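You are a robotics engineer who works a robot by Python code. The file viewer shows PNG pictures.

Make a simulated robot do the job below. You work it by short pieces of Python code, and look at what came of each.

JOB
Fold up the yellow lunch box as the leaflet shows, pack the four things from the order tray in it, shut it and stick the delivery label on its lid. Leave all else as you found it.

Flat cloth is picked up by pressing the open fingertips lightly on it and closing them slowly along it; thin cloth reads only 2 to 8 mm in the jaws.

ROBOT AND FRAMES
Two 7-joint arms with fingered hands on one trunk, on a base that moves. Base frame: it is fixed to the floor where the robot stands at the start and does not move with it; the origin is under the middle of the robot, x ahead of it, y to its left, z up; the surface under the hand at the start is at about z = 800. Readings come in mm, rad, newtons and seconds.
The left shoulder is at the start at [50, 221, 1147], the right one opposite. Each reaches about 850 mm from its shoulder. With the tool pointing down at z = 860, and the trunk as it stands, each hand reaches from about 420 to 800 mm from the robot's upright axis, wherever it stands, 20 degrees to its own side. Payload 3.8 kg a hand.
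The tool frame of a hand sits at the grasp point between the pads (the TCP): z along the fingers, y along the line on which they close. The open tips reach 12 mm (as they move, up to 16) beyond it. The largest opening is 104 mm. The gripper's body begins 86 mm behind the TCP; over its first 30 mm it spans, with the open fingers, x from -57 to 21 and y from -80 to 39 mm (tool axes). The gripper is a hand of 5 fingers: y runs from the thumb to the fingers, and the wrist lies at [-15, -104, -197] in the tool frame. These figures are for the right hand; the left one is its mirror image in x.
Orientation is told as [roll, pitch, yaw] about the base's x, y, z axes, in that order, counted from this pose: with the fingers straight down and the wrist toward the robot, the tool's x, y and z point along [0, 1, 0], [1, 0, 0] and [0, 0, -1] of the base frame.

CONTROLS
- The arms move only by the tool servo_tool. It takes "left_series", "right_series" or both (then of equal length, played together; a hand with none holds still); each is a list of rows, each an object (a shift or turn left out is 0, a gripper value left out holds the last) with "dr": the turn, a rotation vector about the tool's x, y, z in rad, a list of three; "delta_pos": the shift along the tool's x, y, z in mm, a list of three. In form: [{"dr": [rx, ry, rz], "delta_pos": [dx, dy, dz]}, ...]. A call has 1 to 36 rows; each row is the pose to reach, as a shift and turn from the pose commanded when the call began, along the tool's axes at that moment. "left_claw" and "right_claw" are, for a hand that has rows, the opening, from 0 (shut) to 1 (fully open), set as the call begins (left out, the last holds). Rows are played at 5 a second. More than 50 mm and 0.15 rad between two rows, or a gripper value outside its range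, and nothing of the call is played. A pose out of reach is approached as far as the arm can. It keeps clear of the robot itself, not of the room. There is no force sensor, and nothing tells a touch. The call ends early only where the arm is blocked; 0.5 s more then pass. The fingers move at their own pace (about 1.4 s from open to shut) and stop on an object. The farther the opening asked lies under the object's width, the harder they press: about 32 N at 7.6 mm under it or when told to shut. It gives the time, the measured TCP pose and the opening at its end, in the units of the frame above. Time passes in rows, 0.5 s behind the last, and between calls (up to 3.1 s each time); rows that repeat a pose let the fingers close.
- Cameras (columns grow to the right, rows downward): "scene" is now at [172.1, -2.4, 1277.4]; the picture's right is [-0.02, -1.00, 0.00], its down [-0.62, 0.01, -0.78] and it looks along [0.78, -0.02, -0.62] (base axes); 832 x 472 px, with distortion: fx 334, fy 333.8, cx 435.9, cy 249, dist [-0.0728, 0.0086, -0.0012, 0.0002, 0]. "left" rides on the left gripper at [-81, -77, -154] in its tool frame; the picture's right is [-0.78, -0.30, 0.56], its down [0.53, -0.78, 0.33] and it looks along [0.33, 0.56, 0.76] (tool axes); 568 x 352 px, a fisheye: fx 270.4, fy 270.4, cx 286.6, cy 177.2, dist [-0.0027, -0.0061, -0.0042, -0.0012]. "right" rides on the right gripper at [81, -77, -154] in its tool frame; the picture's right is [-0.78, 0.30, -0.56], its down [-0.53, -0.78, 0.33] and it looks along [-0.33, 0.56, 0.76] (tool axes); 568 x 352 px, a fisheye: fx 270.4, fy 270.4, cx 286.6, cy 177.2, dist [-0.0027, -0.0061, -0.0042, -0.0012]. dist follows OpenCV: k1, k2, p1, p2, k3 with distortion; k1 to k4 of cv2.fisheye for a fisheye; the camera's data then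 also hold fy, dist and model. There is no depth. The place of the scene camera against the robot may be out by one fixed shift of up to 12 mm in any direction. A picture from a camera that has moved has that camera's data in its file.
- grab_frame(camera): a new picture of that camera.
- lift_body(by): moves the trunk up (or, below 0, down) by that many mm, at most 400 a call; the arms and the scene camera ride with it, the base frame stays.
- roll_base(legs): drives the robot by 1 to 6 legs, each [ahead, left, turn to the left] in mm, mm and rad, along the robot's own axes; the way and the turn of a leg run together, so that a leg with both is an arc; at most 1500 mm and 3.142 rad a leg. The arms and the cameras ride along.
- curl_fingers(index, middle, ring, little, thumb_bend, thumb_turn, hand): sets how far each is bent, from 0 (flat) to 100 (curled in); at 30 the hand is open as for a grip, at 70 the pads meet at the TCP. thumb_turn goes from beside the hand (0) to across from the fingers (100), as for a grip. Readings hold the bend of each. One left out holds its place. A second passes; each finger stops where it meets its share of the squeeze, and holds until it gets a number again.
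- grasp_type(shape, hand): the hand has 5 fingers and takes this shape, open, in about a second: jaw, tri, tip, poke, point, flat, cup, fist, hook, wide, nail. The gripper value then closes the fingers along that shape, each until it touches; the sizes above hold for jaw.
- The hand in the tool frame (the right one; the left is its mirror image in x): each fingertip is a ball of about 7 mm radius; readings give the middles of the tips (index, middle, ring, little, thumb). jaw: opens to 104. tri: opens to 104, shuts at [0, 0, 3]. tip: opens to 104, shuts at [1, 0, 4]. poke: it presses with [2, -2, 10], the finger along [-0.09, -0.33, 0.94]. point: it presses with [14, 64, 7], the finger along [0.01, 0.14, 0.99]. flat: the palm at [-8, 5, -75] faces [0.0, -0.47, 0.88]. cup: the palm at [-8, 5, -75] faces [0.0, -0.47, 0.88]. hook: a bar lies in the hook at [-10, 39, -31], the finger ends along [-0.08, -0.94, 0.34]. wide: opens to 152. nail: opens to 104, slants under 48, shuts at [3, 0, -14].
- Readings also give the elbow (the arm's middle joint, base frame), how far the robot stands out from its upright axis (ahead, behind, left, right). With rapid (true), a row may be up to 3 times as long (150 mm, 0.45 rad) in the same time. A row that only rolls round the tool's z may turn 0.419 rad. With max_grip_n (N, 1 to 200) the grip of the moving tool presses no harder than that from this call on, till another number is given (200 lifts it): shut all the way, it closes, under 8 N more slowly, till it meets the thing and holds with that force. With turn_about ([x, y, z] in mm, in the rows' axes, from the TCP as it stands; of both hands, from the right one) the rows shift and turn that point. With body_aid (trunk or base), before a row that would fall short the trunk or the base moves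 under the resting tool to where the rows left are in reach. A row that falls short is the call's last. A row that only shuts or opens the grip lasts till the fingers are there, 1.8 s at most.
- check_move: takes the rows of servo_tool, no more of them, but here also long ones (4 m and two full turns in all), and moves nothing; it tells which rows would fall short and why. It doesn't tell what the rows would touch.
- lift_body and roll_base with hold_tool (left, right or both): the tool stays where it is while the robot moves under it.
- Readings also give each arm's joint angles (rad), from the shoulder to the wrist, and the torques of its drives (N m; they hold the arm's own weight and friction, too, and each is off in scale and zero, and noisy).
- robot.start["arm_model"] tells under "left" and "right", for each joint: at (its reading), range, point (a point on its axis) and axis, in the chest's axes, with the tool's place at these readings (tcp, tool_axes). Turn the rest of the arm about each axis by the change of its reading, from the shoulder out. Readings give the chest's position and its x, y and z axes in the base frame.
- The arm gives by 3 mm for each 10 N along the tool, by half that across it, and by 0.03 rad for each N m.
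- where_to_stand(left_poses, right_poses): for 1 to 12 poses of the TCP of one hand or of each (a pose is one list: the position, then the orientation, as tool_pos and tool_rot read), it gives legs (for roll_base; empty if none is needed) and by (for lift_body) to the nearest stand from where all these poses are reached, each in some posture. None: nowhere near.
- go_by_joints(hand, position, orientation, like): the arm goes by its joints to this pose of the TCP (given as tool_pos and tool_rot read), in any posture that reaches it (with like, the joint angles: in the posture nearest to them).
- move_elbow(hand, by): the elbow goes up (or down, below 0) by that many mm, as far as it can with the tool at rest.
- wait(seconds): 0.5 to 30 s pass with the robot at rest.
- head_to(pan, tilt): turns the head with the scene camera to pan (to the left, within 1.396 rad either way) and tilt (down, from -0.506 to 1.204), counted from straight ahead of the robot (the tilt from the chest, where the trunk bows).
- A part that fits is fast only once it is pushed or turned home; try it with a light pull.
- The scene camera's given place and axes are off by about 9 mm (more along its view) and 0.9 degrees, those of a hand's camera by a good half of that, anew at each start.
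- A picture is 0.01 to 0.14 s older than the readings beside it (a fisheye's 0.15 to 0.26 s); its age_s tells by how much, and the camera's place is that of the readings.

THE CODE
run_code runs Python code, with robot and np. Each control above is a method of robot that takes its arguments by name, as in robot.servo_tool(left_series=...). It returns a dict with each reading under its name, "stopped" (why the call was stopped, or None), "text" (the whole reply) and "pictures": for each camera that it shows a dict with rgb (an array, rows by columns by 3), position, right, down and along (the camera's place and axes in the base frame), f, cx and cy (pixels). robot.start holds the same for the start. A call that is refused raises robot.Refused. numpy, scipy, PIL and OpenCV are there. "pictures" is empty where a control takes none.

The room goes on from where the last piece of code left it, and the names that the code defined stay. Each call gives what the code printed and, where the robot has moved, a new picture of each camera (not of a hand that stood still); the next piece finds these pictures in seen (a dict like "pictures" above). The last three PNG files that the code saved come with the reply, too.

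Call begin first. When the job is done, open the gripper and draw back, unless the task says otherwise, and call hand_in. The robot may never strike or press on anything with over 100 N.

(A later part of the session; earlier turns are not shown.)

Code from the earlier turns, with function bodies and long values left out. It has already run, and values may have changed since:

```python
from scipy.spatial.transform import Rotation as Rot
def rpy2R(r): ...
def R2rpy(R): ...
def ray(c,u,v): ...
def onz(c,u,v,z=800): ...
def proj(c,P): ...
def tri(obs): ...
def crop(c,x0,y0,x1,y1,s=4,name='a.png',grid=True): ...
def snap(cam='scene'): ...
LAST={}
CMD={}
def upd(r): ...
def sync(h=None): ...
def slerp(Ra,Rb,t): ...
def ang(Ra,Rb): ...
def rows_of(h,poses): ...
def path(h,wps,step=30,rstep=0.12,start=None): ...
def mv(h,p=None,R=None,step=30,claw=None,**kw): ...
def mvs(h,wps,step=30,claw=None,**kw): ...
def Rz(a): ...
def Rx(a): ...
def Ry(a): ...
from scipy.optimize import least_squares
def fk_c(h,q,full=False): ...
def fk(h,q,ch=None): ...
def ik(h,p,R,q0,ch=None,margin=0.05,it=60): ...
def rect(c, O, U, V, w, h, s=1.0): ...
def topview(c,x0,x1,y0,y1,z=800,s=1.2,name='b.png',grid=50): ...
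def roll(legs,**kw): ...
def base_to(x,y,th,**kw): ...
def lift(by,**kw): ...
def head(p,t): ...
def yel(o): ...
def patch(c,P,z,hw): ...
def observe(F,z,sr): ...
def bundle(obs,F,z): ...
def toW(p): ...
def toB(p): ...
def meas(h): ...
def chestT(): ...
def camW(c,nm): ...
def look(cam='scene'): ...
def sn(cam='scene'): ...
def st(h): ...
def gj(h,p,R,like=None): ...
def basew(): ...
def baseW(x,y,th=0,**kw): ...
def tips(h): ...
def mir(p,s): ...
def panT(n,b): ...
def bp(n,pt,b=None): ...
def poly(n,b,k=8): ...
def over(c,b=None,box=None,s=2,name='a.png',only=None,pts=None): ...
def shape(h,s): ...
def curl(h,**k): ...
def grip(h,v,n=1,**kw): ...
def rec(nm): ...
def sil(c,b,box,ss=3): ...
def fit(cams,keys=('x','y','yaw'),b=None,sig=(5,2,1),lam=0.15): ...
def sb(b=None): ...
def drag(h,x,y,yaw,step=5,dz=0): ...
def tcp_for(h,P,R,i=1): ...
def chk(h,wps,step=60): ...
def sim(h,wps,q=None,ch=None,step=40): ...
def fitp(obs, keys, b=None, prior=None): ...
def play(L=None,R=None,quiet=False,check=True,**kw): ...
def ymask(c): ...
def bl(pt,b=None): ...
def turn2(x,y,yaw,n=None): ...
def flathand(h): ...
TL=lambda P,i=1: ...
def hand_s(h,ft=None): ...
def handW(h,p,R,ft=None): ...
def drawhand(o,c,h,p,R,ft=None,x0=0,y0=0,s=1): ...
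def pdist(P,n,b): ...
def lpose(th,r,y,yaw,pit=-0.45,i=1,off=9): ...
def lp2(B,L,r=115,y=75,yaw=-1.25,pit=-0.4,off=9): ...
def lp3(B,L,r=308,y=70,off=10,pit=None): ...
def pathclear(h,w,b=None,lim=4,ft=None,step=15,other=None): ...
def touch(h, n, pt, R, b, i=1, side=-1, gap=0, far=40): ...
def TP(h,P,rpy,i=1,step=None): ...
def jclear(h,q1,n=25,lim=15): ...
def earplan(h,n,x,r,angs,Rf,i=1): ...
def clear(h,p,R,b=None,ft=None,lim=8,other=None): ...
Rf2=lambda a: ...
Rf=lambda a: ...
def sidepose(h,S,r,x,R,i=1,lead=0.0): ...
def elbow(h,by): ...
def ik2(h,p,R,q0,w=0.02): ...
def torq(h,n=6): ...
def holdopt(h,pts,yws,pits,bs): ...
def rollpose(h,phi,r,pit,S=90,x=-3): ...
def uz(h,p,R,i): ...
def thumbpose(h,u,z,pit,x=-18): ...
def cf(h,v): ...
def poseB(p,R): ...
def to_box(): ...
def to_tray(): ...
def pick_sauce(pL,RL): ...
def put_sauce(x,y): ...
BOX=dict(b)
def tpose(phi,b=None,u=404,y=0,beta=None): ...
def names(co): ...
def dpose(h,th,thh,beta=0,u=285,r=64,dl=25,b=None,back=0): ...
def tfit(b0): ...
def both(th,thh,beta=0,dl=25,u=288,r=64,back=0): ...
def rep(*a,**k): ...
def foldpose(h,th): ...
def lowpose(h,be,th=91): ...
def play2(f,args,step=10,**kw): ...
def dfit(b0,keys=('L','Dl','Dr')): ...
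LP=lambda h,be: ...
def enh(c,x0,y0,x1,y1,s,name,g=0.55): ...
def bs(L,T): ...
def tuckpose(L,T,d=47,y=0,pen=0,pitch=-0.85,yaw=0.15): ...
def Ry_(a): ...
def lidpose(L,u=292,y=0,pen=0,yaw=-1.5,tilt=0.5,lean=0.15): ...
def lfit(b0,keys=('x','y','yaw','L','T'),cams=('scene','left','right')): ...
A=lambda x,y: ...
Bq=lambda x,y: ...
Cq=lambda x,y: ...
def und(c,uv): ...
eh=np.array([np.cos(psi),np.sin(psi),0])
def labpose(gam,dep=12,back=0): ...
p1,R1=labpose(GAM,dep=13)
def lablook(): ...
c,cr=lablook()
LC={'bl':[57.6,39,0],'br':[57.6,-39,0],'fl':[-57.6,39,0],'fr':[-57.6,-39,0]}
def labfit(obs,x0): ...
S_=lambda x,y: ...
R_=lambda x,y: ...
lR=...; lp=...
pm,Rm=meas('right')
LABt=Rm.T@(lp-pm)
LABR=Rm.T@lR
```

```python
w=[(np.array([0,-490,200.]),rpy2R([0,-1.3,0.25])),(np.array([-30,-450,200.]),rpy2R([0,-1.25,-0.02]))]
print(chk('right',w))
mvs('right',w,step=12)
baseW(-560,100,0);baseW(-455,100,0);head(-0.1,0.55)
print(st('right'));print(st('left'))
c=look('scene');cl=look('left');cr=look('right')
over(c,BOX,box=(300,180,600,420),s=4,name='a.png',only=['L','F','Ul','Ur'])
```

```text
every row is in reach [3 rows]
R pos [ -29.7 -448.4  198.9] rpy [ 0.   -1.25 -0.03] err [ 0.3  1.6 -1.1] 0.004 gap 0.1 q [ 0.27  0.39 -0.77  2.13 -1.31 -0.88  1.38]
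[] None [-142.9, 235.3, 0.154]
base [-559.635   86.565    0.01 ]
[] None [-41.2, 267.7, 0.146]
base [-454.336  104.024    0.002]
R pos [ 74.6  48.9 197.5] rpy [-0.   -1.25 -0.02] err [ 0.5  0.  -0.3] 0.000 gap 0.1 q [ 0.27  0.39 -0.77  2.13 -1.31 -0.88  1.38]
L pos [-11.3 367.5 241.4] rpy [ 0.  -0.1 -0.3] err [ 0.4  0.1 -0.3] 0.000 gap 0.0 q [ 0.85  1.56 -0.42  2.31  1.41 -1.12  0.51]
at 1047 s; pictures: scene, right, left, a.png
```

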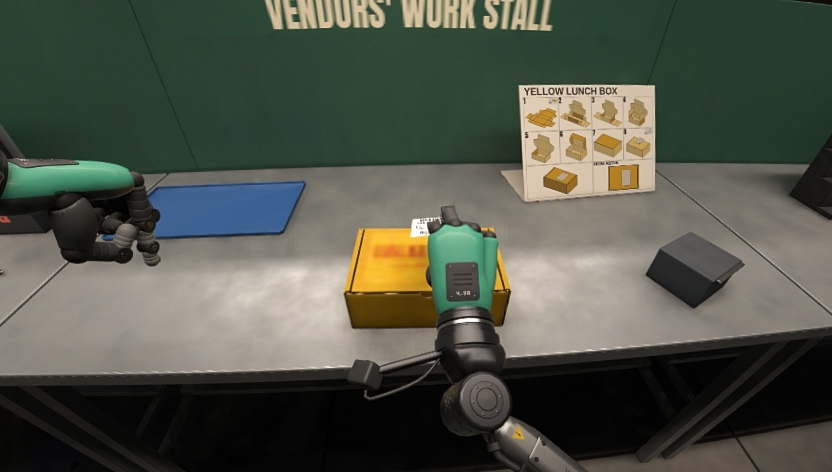

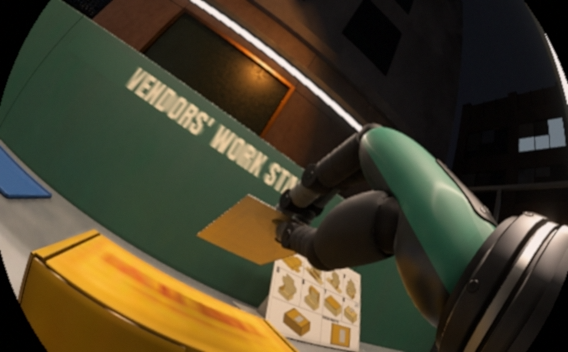

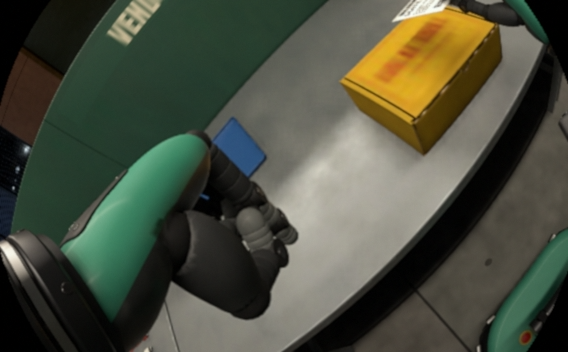

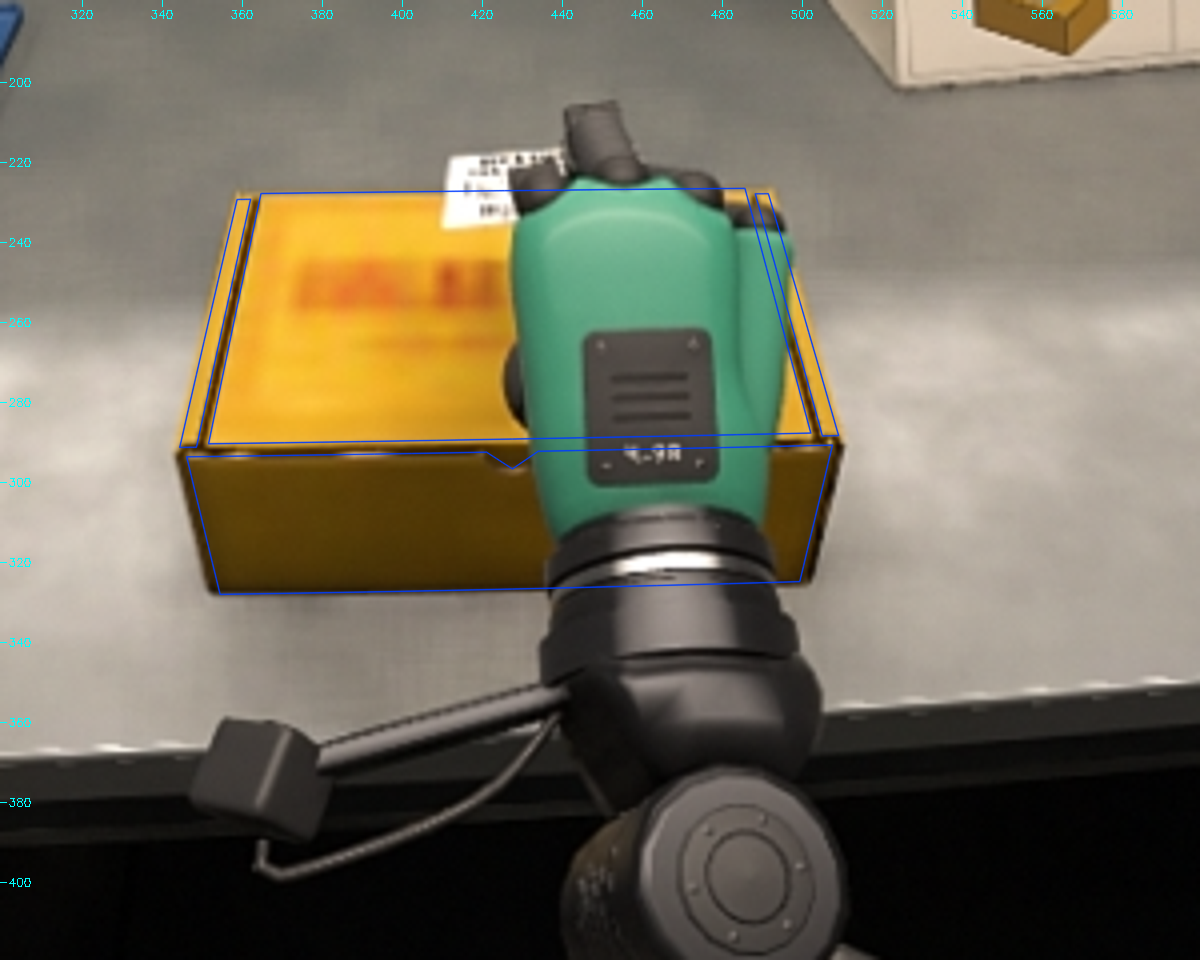

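```python
ZL=92.5
def onlid(x,y,z=0): return bp('base',(x,y,ZL-2+z))
def placepose(tau,gam,dz=0,dx=0,dy=0):
    # far edge of the label on its place, label tilted tau, hand tilted gam (deg)
    Rl=Rz(BOX['yaw'])@Ry_(np.radians(tau))
    far=onlid(57.6+dx,-21+dy,0.5+dz);cen=far-Rl@np.array([57.6,0,0])
    Rlh=Rz(BOX['yaw'])@Ry_(np.radians(gam+3));Rh=Rlh@LABR.T
    piv=np.array([-44.8,1.2,0]);pivT=LABt+LABR@piv
    return cen+Rl@piv-Rh@pivT,Rh
for tau,gam in((20,17),(16,16),(16,22),(13,22),(13,28),(10,28),(10,34)):
    p,R=placepose(tau,gam);print(tau,gam,p.round(1),R2rpy(R).round(2),clear('right',p,R,lim=12))
def pinpose(x,y,z,yaw=-1.0,tilt=0.15):
    R=Rz(BOX['yaw'])@rpy2R([0,-tilt,yaw]);return onlid(x,y,z+7)-R@np.array(LAST['left_fingertips'][0]),R
p,R=placepose(14,22)
for yaw in(-0.8,-1.0,-1.2):
    pl,Rl=pinpose(44,-21,3,yaw);print(yaw,clear('left',pl,Rl,lim=25,other=('right',p,R)),sim('left',[(pl+[-40,120,80],Rl),(pl,Rl)]))
print(chk('right',[placepose(20,17,30),placepose(20,17),placepose(13,24)]))
```

```text
20 17 [112.1  43.5 130. ] [ 0.16 -1.27 -0.19] {}
16 16 [109.8  43.6 123.2] [ 0.17 -1.29 -0.2 ] {'L:T': 11}
16 22 [110.   43.6 123.4] [ 0.13 -1.18 -0.16] {}
13 22 [108.7  43.7 118.2] [ 0.13 -1.18 -0.16] {'L:T': 9, 'L:Ttip': 10, 'T:T': 12}
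13 28 [108.9  43.6 118.4] [ 0.1  -1.08 -0.14] {'L:T': 11, 'L:Ttip': 10}
10 28 [107.9  43.7 113.2] [ 0.1  -1.08 -0.14] {'L:T': 6, 'L:Ttip': 5, 'T:T': 11}
10 34 [108.1  43.7 113.4] [ 0.08 -0.98 -0.12] {'L:T': 7, 'L:Ttip': 5}
-0.8 {'L:I': 11, 'L:Itip': 1, 'hand:T': 20} (np.float64(0.0), np.float64(0.27), array([ 1.35,  0.21, -1.14,  1.1 ,  1.14, -0.91, -0.08]), array([-130.,  359.,  255.]))
-1.0 {'L:I': 11, 'L:Itip': 1} (np.float64(0.0), np.float64(0.28), array([ 1.36,  0.16, -1.07,  0.95,  1.35, -0.96, -0.45]), array([-127.,  345.,  259.]))
-1.2 {'L:I': 11, 'L:Itip': 1} (np.float64(0.0), np.float64(0.29), array([ 1.4 ,  0.06, -1.01,  0.73,  1.51, -1.07, -0.81]), array([-123.,  319.,  271.]))
every row is in reach [3 rows]
at 1047 s; pictures: scene
```

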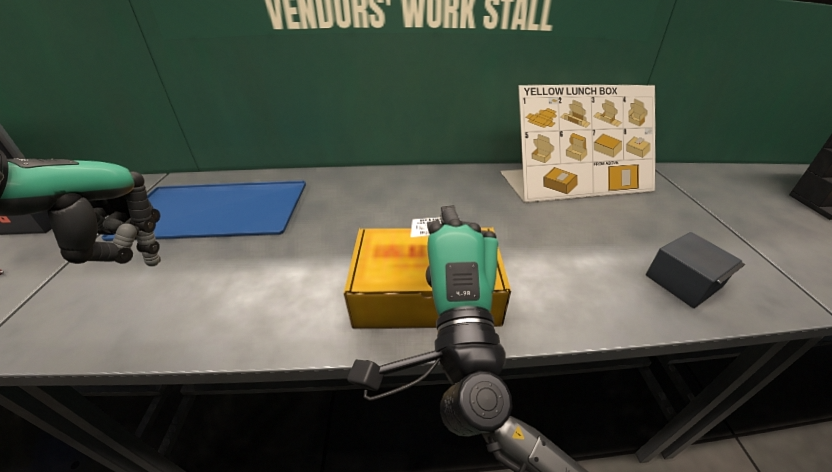

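```python
pl,Rl=pinpose(44,-21,3,-1.0)
play(L=path('left',[(pl+[-40,150,90],Rl),(pl+[0,60,50],Rl)],25),R=path('right',[placepose(17,14,50),placepose(17,14,12)+(6,)],12))
def labW():
    pm,Rm=meas('right');return np.array([pm+Rm@(LABt+LABR@np.array(LC[k])) for k in('bl','br','fr','fl')])
TG=np.array([onlid(x,y-21) for x,y in((57.6,39),(57.6,-39),(-57.6,-39),(-57.6,39))])
def lab3():
    C={n:look(n) for n in('scene','left','right')}
    P=np.r_[labW(),TG]
    over(C['scene'],BOX,box=(340,210,520,330),s=6,name='a.png',only=['L'],pts=P)
    over(C['left'],BOX,box=(220,60,520,330),s=4,name='b.png',only=['L'],pts=P)
    over(C['right'],BOX,box=(100,140,360,330),s=4,name='c.png',only=['L'],pts=P)
    return C
C=lab3();print(labW(),TG)
```

```text
L pos [199.7  98.8 156.7] rpy [-0.   -0.14 -1.04] err [ 0.4 -0.5  0.5] 0.007 gap 0.0 q [ 1.31  0.24 -0.84  1.09  1.25 -1.17 -0.46]
R pos [110.6  43.7 138.7] rpy [ 0.2  -1.32 -0.23] err [0.3 0.1 1.9] 0.001 gap 0.1 q [ 0.33  0.36 -0.81  1.83 -1.6  -0.92  1.79]
[[212.313  77.387 106.888]
 [209.342  -0.556 106.855]
 [ 99.271   3.625 140.586]
 [102.241  81.568 140.62 ]] [[212.042  77.299  92.5  ]
 [209.079  -0.645  92.5  ]
 [ 93.962   3.732  92.5  ]
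 [ 96.925  81.675  92.5  ]]
at 1051 s; pictures: scene, right, left, a.png, b.png, c.png
```

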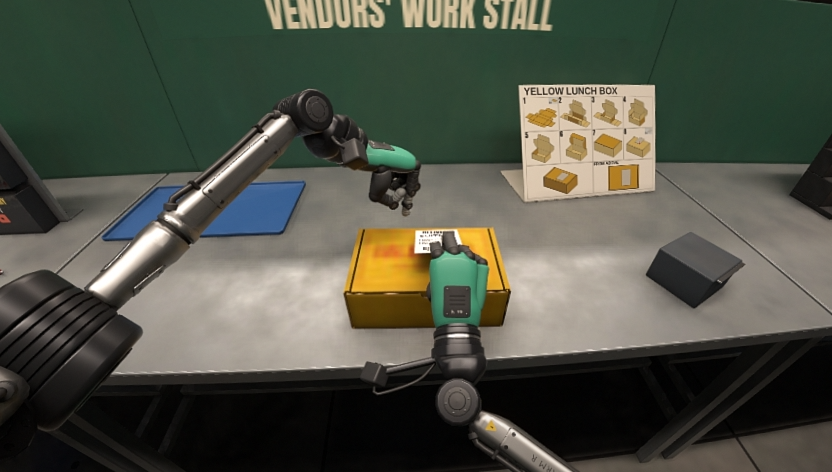

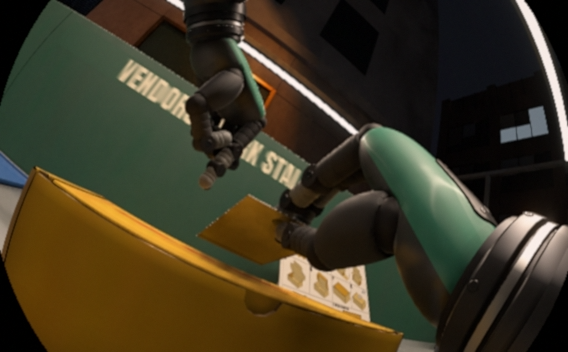

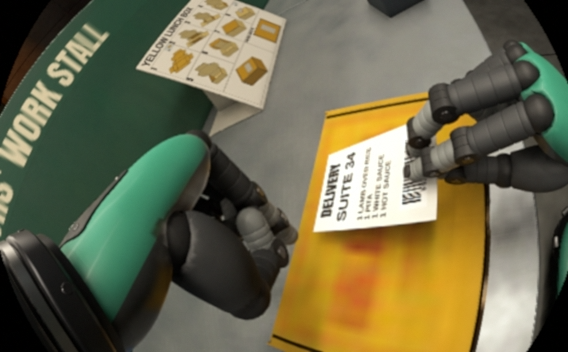

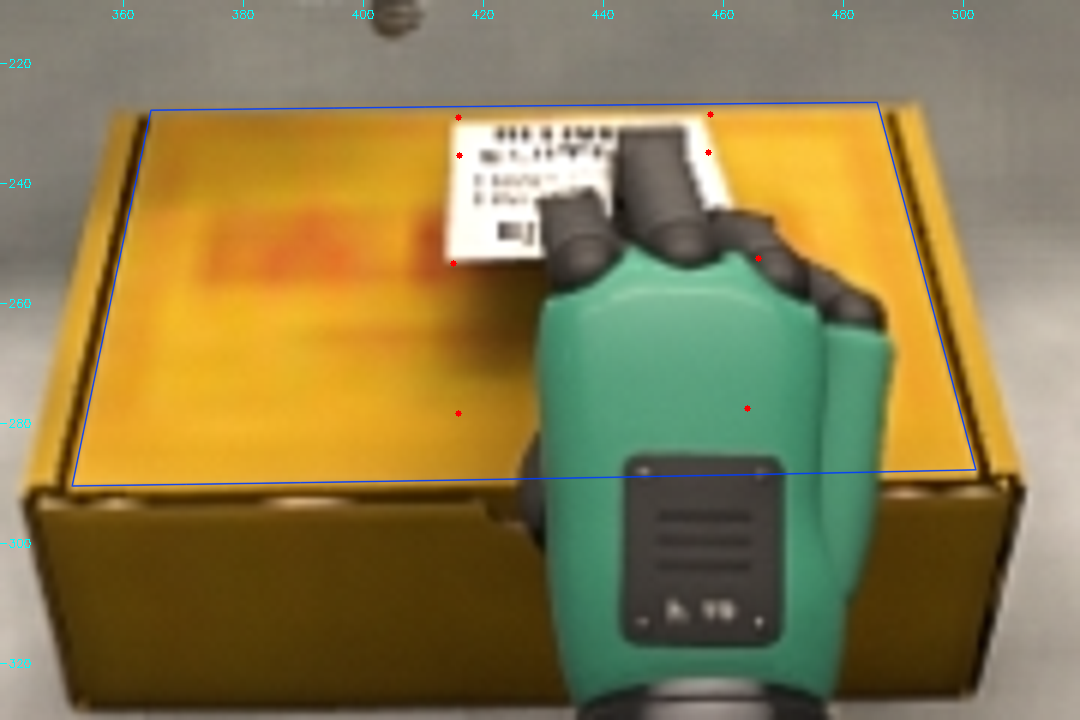

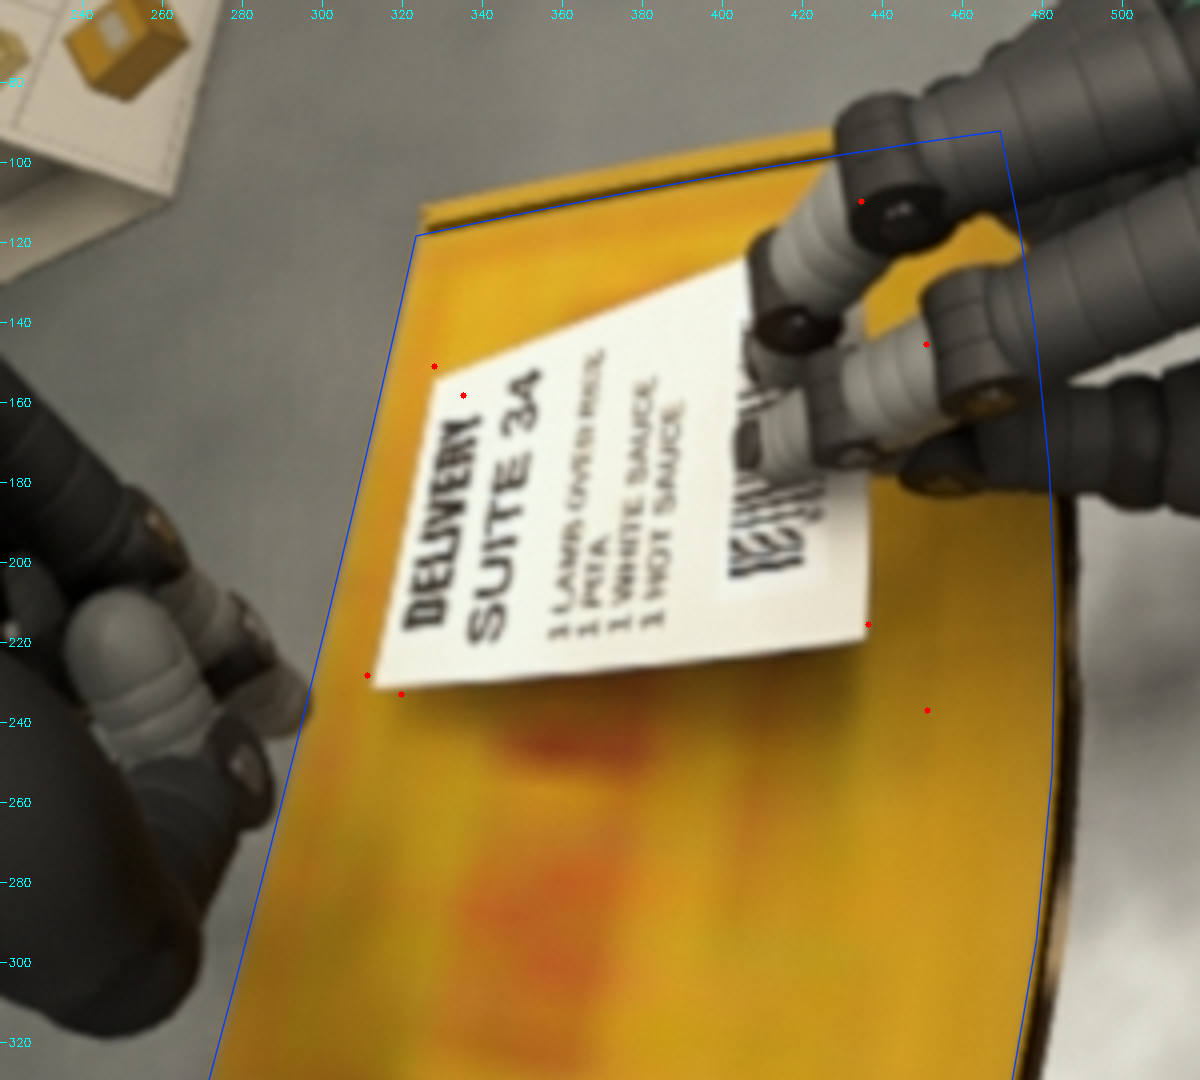

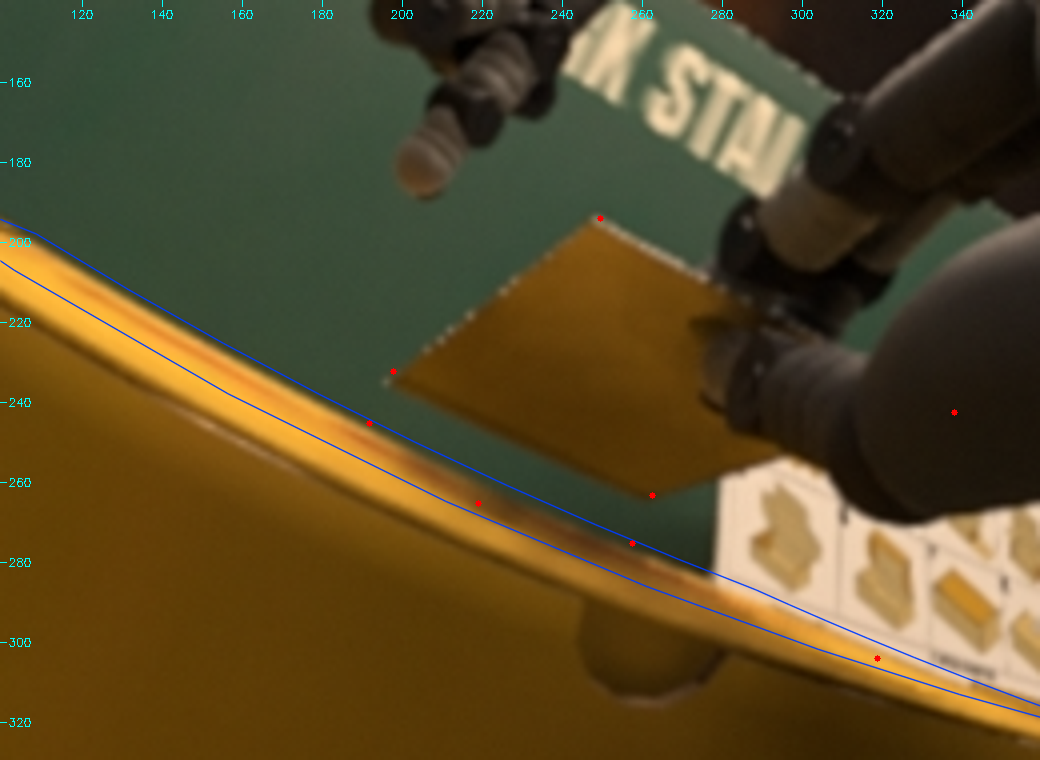

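```python
w=[placepose(17,14,5,0,-2),placepose(17,14,-1,0,-2)]+[placepose(t,g,-1.5,0,-2) for t,g in((15.5,16),(14,18),(12.5,20))]
mvs('right',w,step=3)
C=lab3();print(tips('right')[[0,1,4]])
```

```text
R pos [108.4  40.7 118.7] rpy [ 0.15 -1.22 -0.18] err [ 0.  -1.   2.9] 0.005 gap 0.1 q [ 0.29  0.36 -0.79  1.85 -1.49 -0.89  1.71]
[[113.234  47.952 121.072]
 [112.244  31.379 122.555]
 [107.468  40.875 111.384]]
at 1053 s; pictures: scene, right, a.png, b.png, c.png
```

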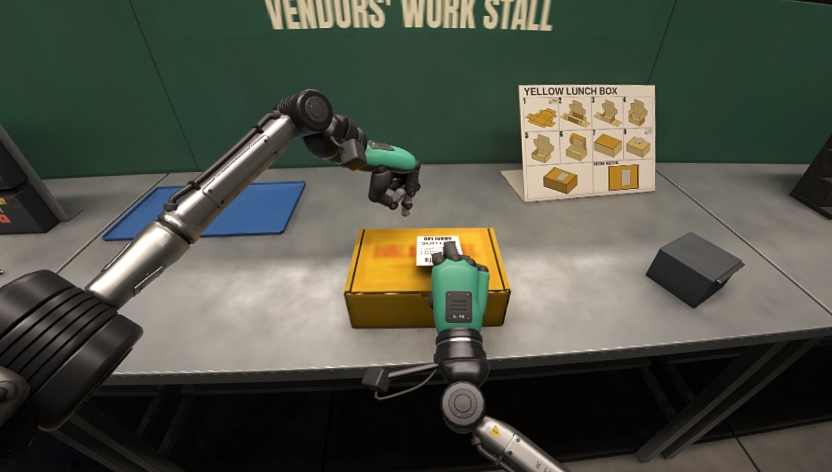

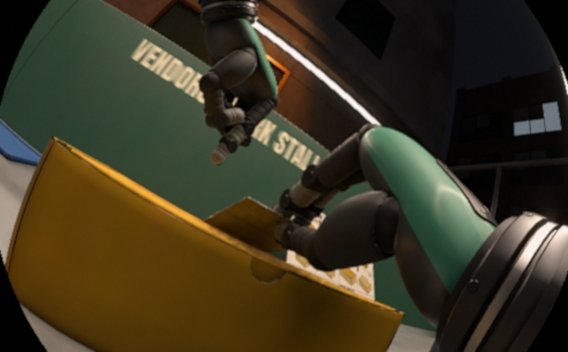

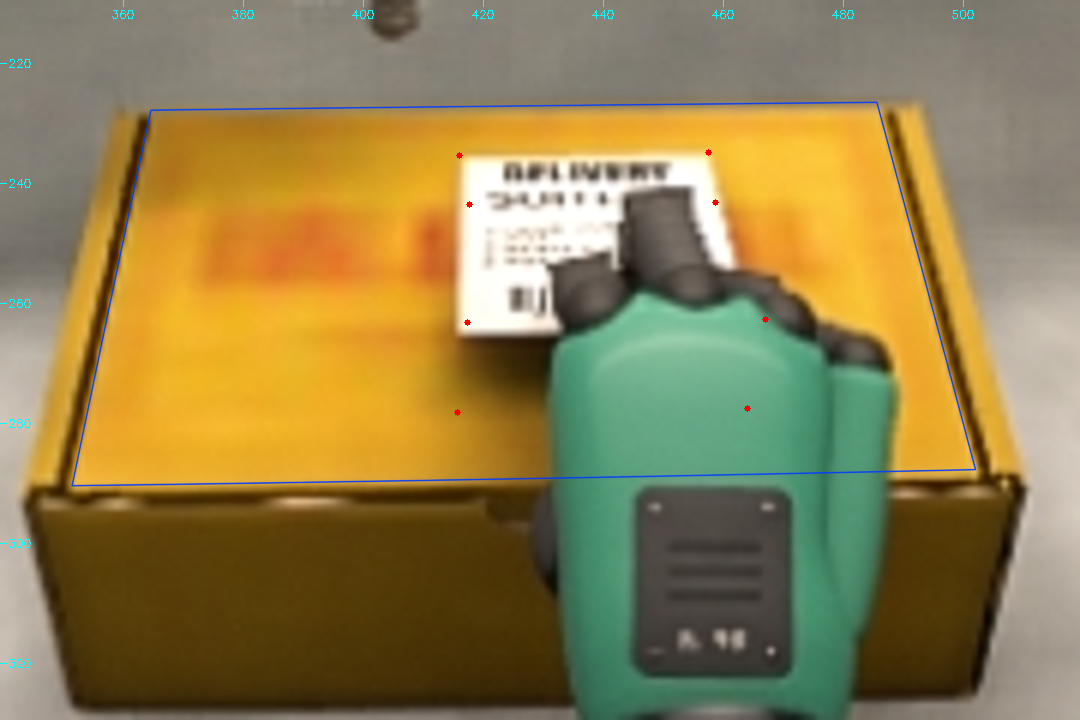

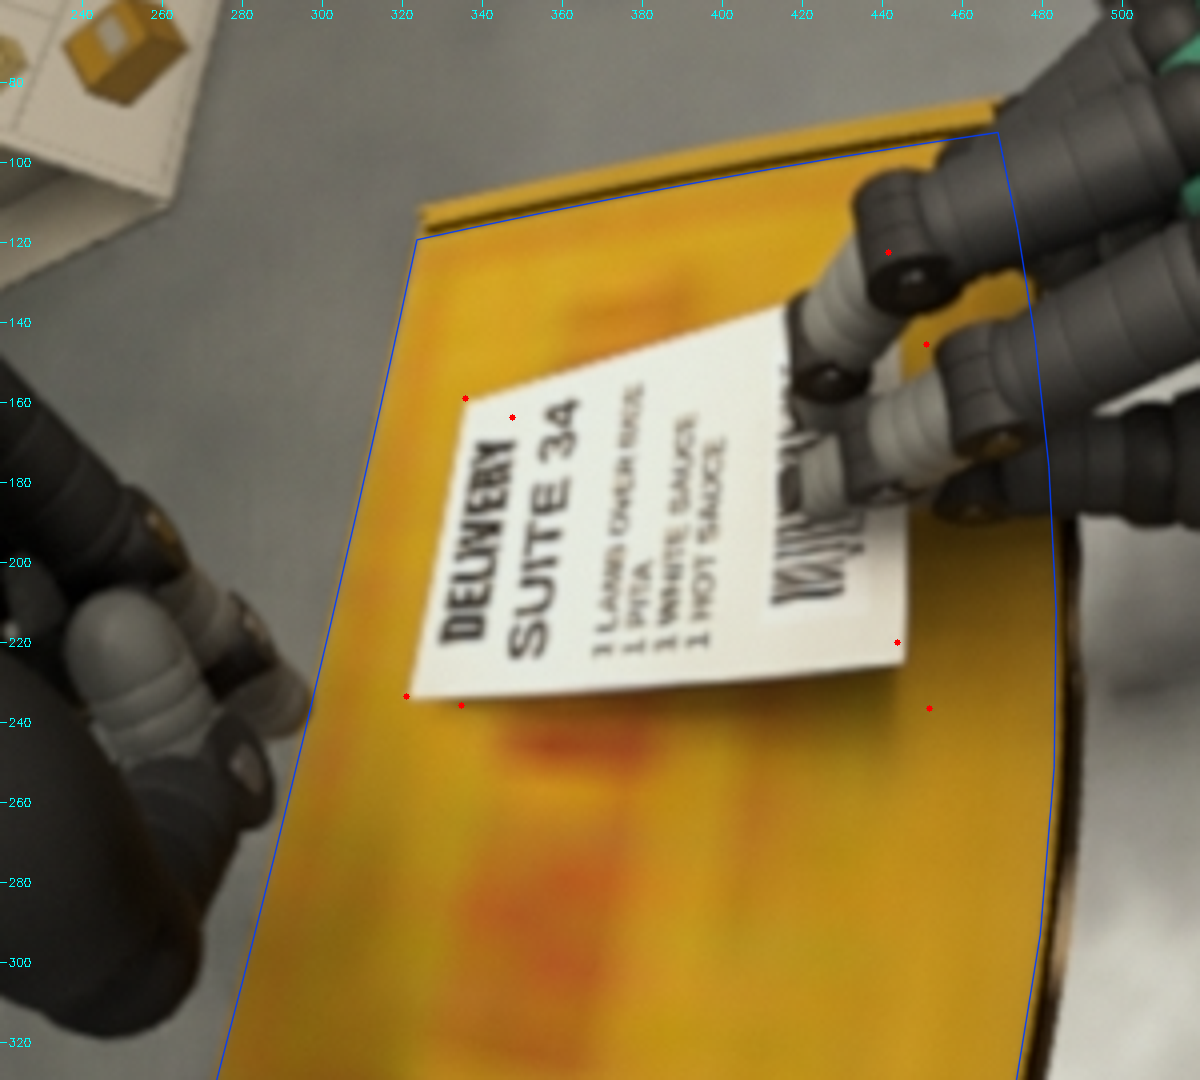

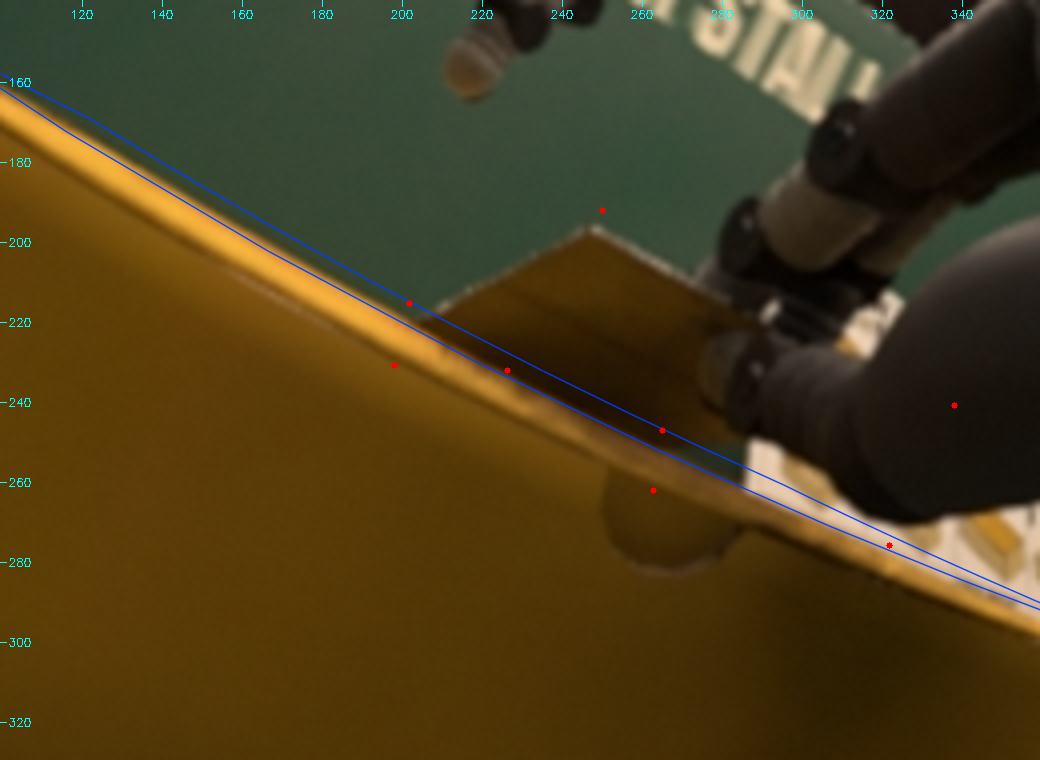

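```python
mvs('right',[placepose(10.8,20,-1.5,0,-2)],step=2)
mvs('left',[pinpose(45,-21,25),pinpose(45,-21,6)+(6,)],step=15)
for z in(2,-1,-3):
    mv('left',*pinpose(45,-21,z),step=3);print(tips('left')[0])
C=lab3()
```

```text
R pos [107.9  41.1 113.3] rpy [ 0.15 -1.22 -0.18] err [ 0.1 -0.5  0.5] 0.004 gap 0.1 q [ 0.29  0.36 -0.79  1.85 -1.5  -0.89  1.72]
L pos [201.4  39.9 109. ] rpy [ 0.   -0.15 -1.04] err [ 1.   0.6 -0.2] 0.007 gap 0.0 q [ 1.3   0.1  -0.91  0.94  1.21 -1.04 -0.48]
L pos [200.3  39.7 104.4] rpy [ 0.   -0.15 -1.04] err [-0.   0.4 -0.8] 0.007 gap 0.0 q [ 1.29  0.1  -0.91  0.94  1.21 -1.04 -0.48]
[197.945  39.259 100.745]
L pos [200.6  39.  103.7] rpy [-0.   -0.15 -1.04] err [ 0.3 -0.3  1.5] 0.005 gap 0.0 q [ 1.29  0.1  -0.91  0.93  1.21 -1.03 -0.49]
[198.228  37.522 100.578]
L pos [201.3  38.1 103.1] rpy [ 0.   -0.15 -1.04] err [ 0.9 -2.2  3.5] 0.007 gap 0.0 q [ 1.29  0.1  -0.91  0.94  1.21 -1.03 -0.5 ]
[200.297  35.822 100.899]
at 1058 s; pictures: scene, left, a.png, b.png, c.png
```

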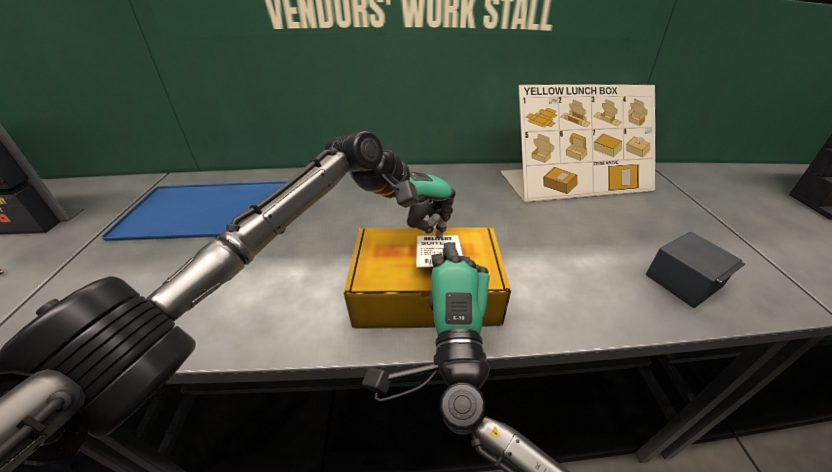

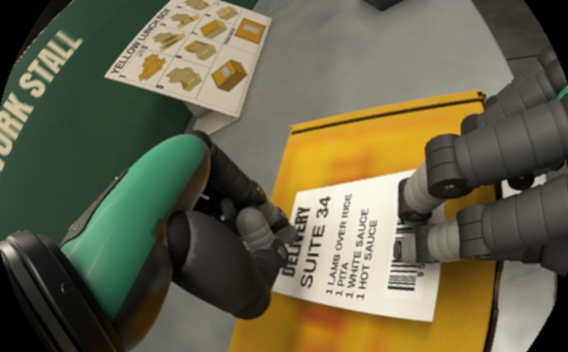

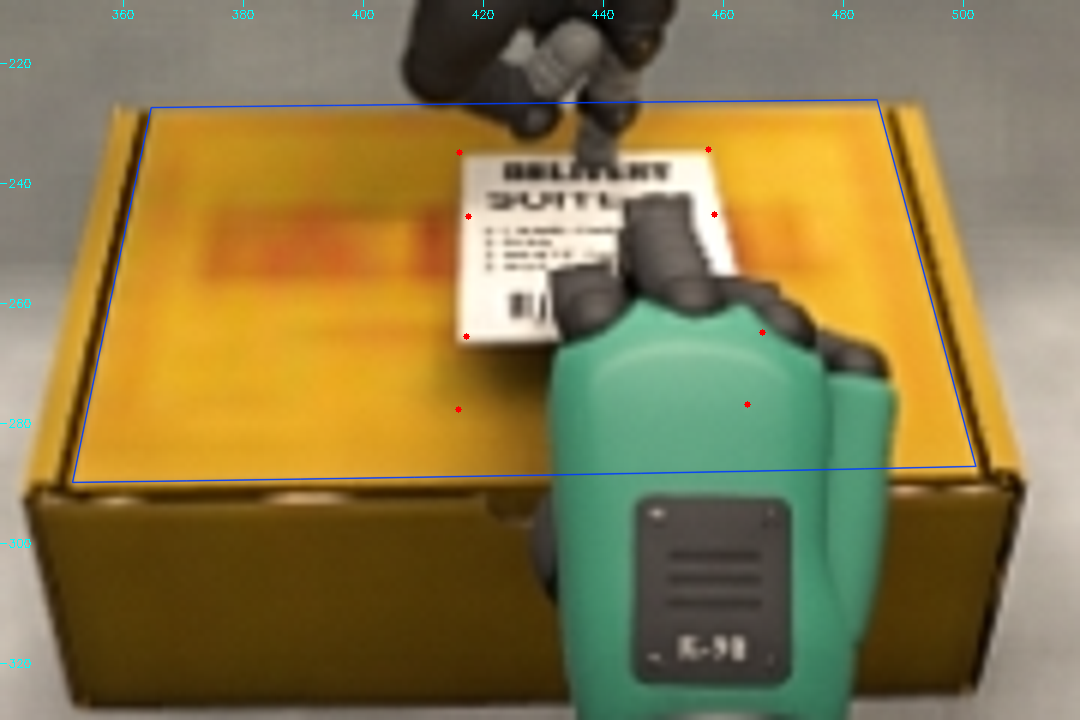

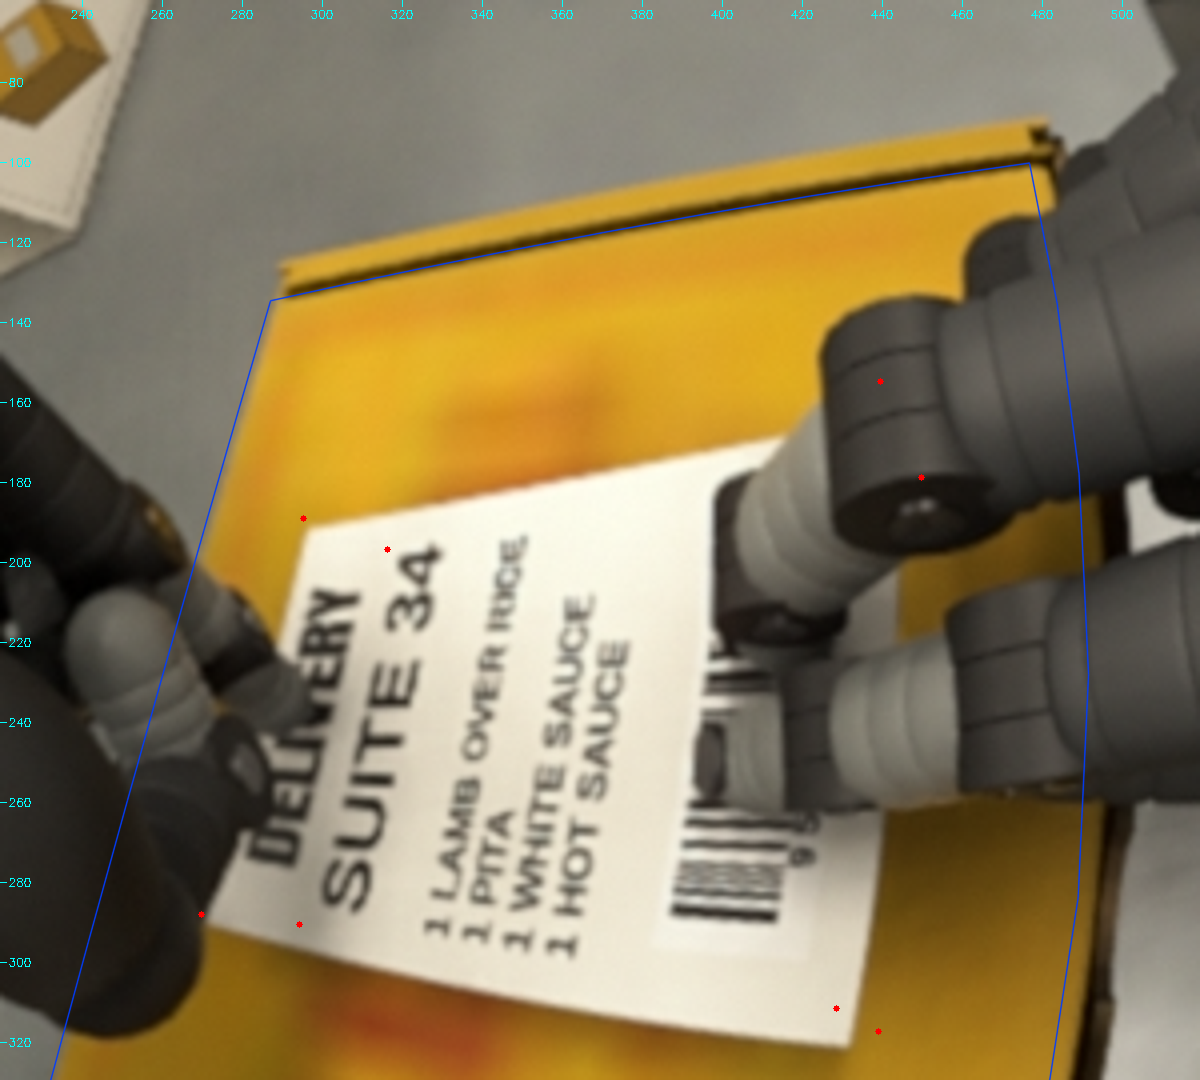

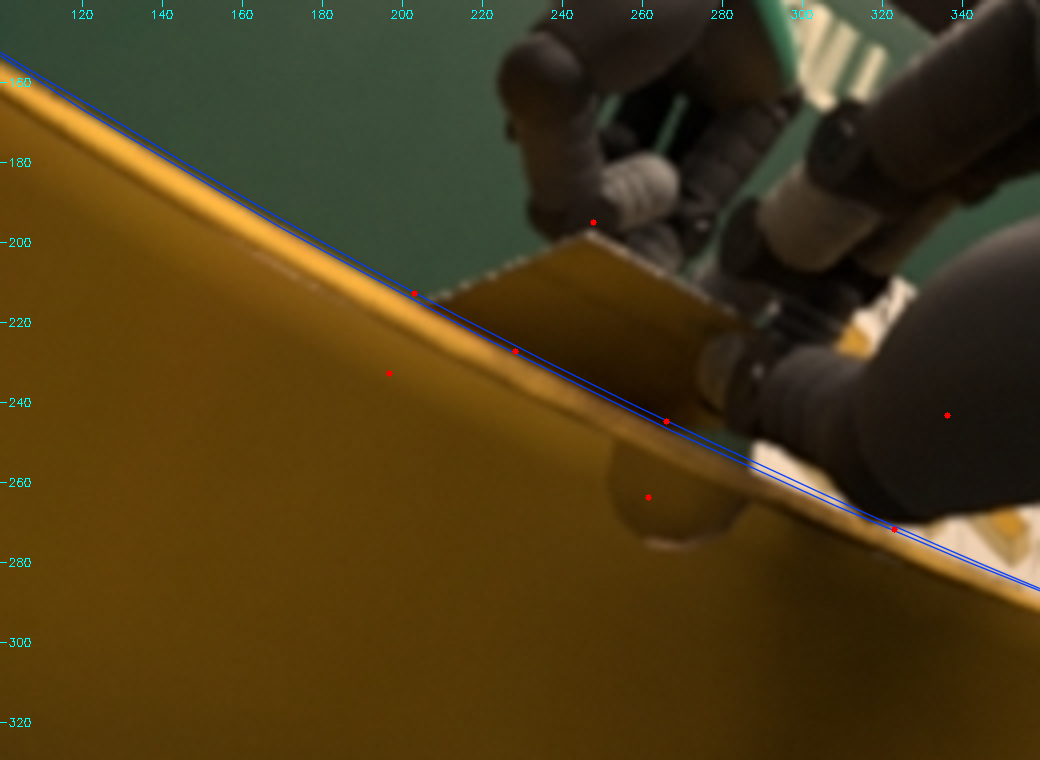

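```python
p,R=CMD['right'];ex=Rz(BOX['yaw'])[:,0]
play(R=[(p+[0,0,2],R)]*3,right_claw=0.09)
mvs('right',[(p-ex*24+[0,0,1],R,3),(p-ex*60+[0,0,20],R,12)])
C=lab3();print(st('left'),tips('left')[0])
```

```text
R pos [107.6  43.3 115.9] rpy [ 0.15 -1.22 -0.18] err [-0.2  1.6  1.1] 0.003 gap 9.4 q [ 0.29  0.36 -0.79  1.85 -1.49 -0.89  1.71]
R pos [ 47.1  43.  135.8] rpy [ 0.15 -1.22 -0.18] err [-0.7 -1.   3. ] 0.003 gap 9.3 q [ 0.15  0.42 -0.81  2.07 -1.51 -0.94  1.61]
L pos [202.4  40.  101.3] rpy [ 0.   -0.15 -1.04] err [ 2.  -0.3  1.7] 0.005 gap 0.0 q [ 1.28  0.1  -0.91  0.94  1.21 -1.03 -0.49] [201.373  37.695  99.091]
at 1063 s; pictures: scene, right, a.png, b.png, c.png
```

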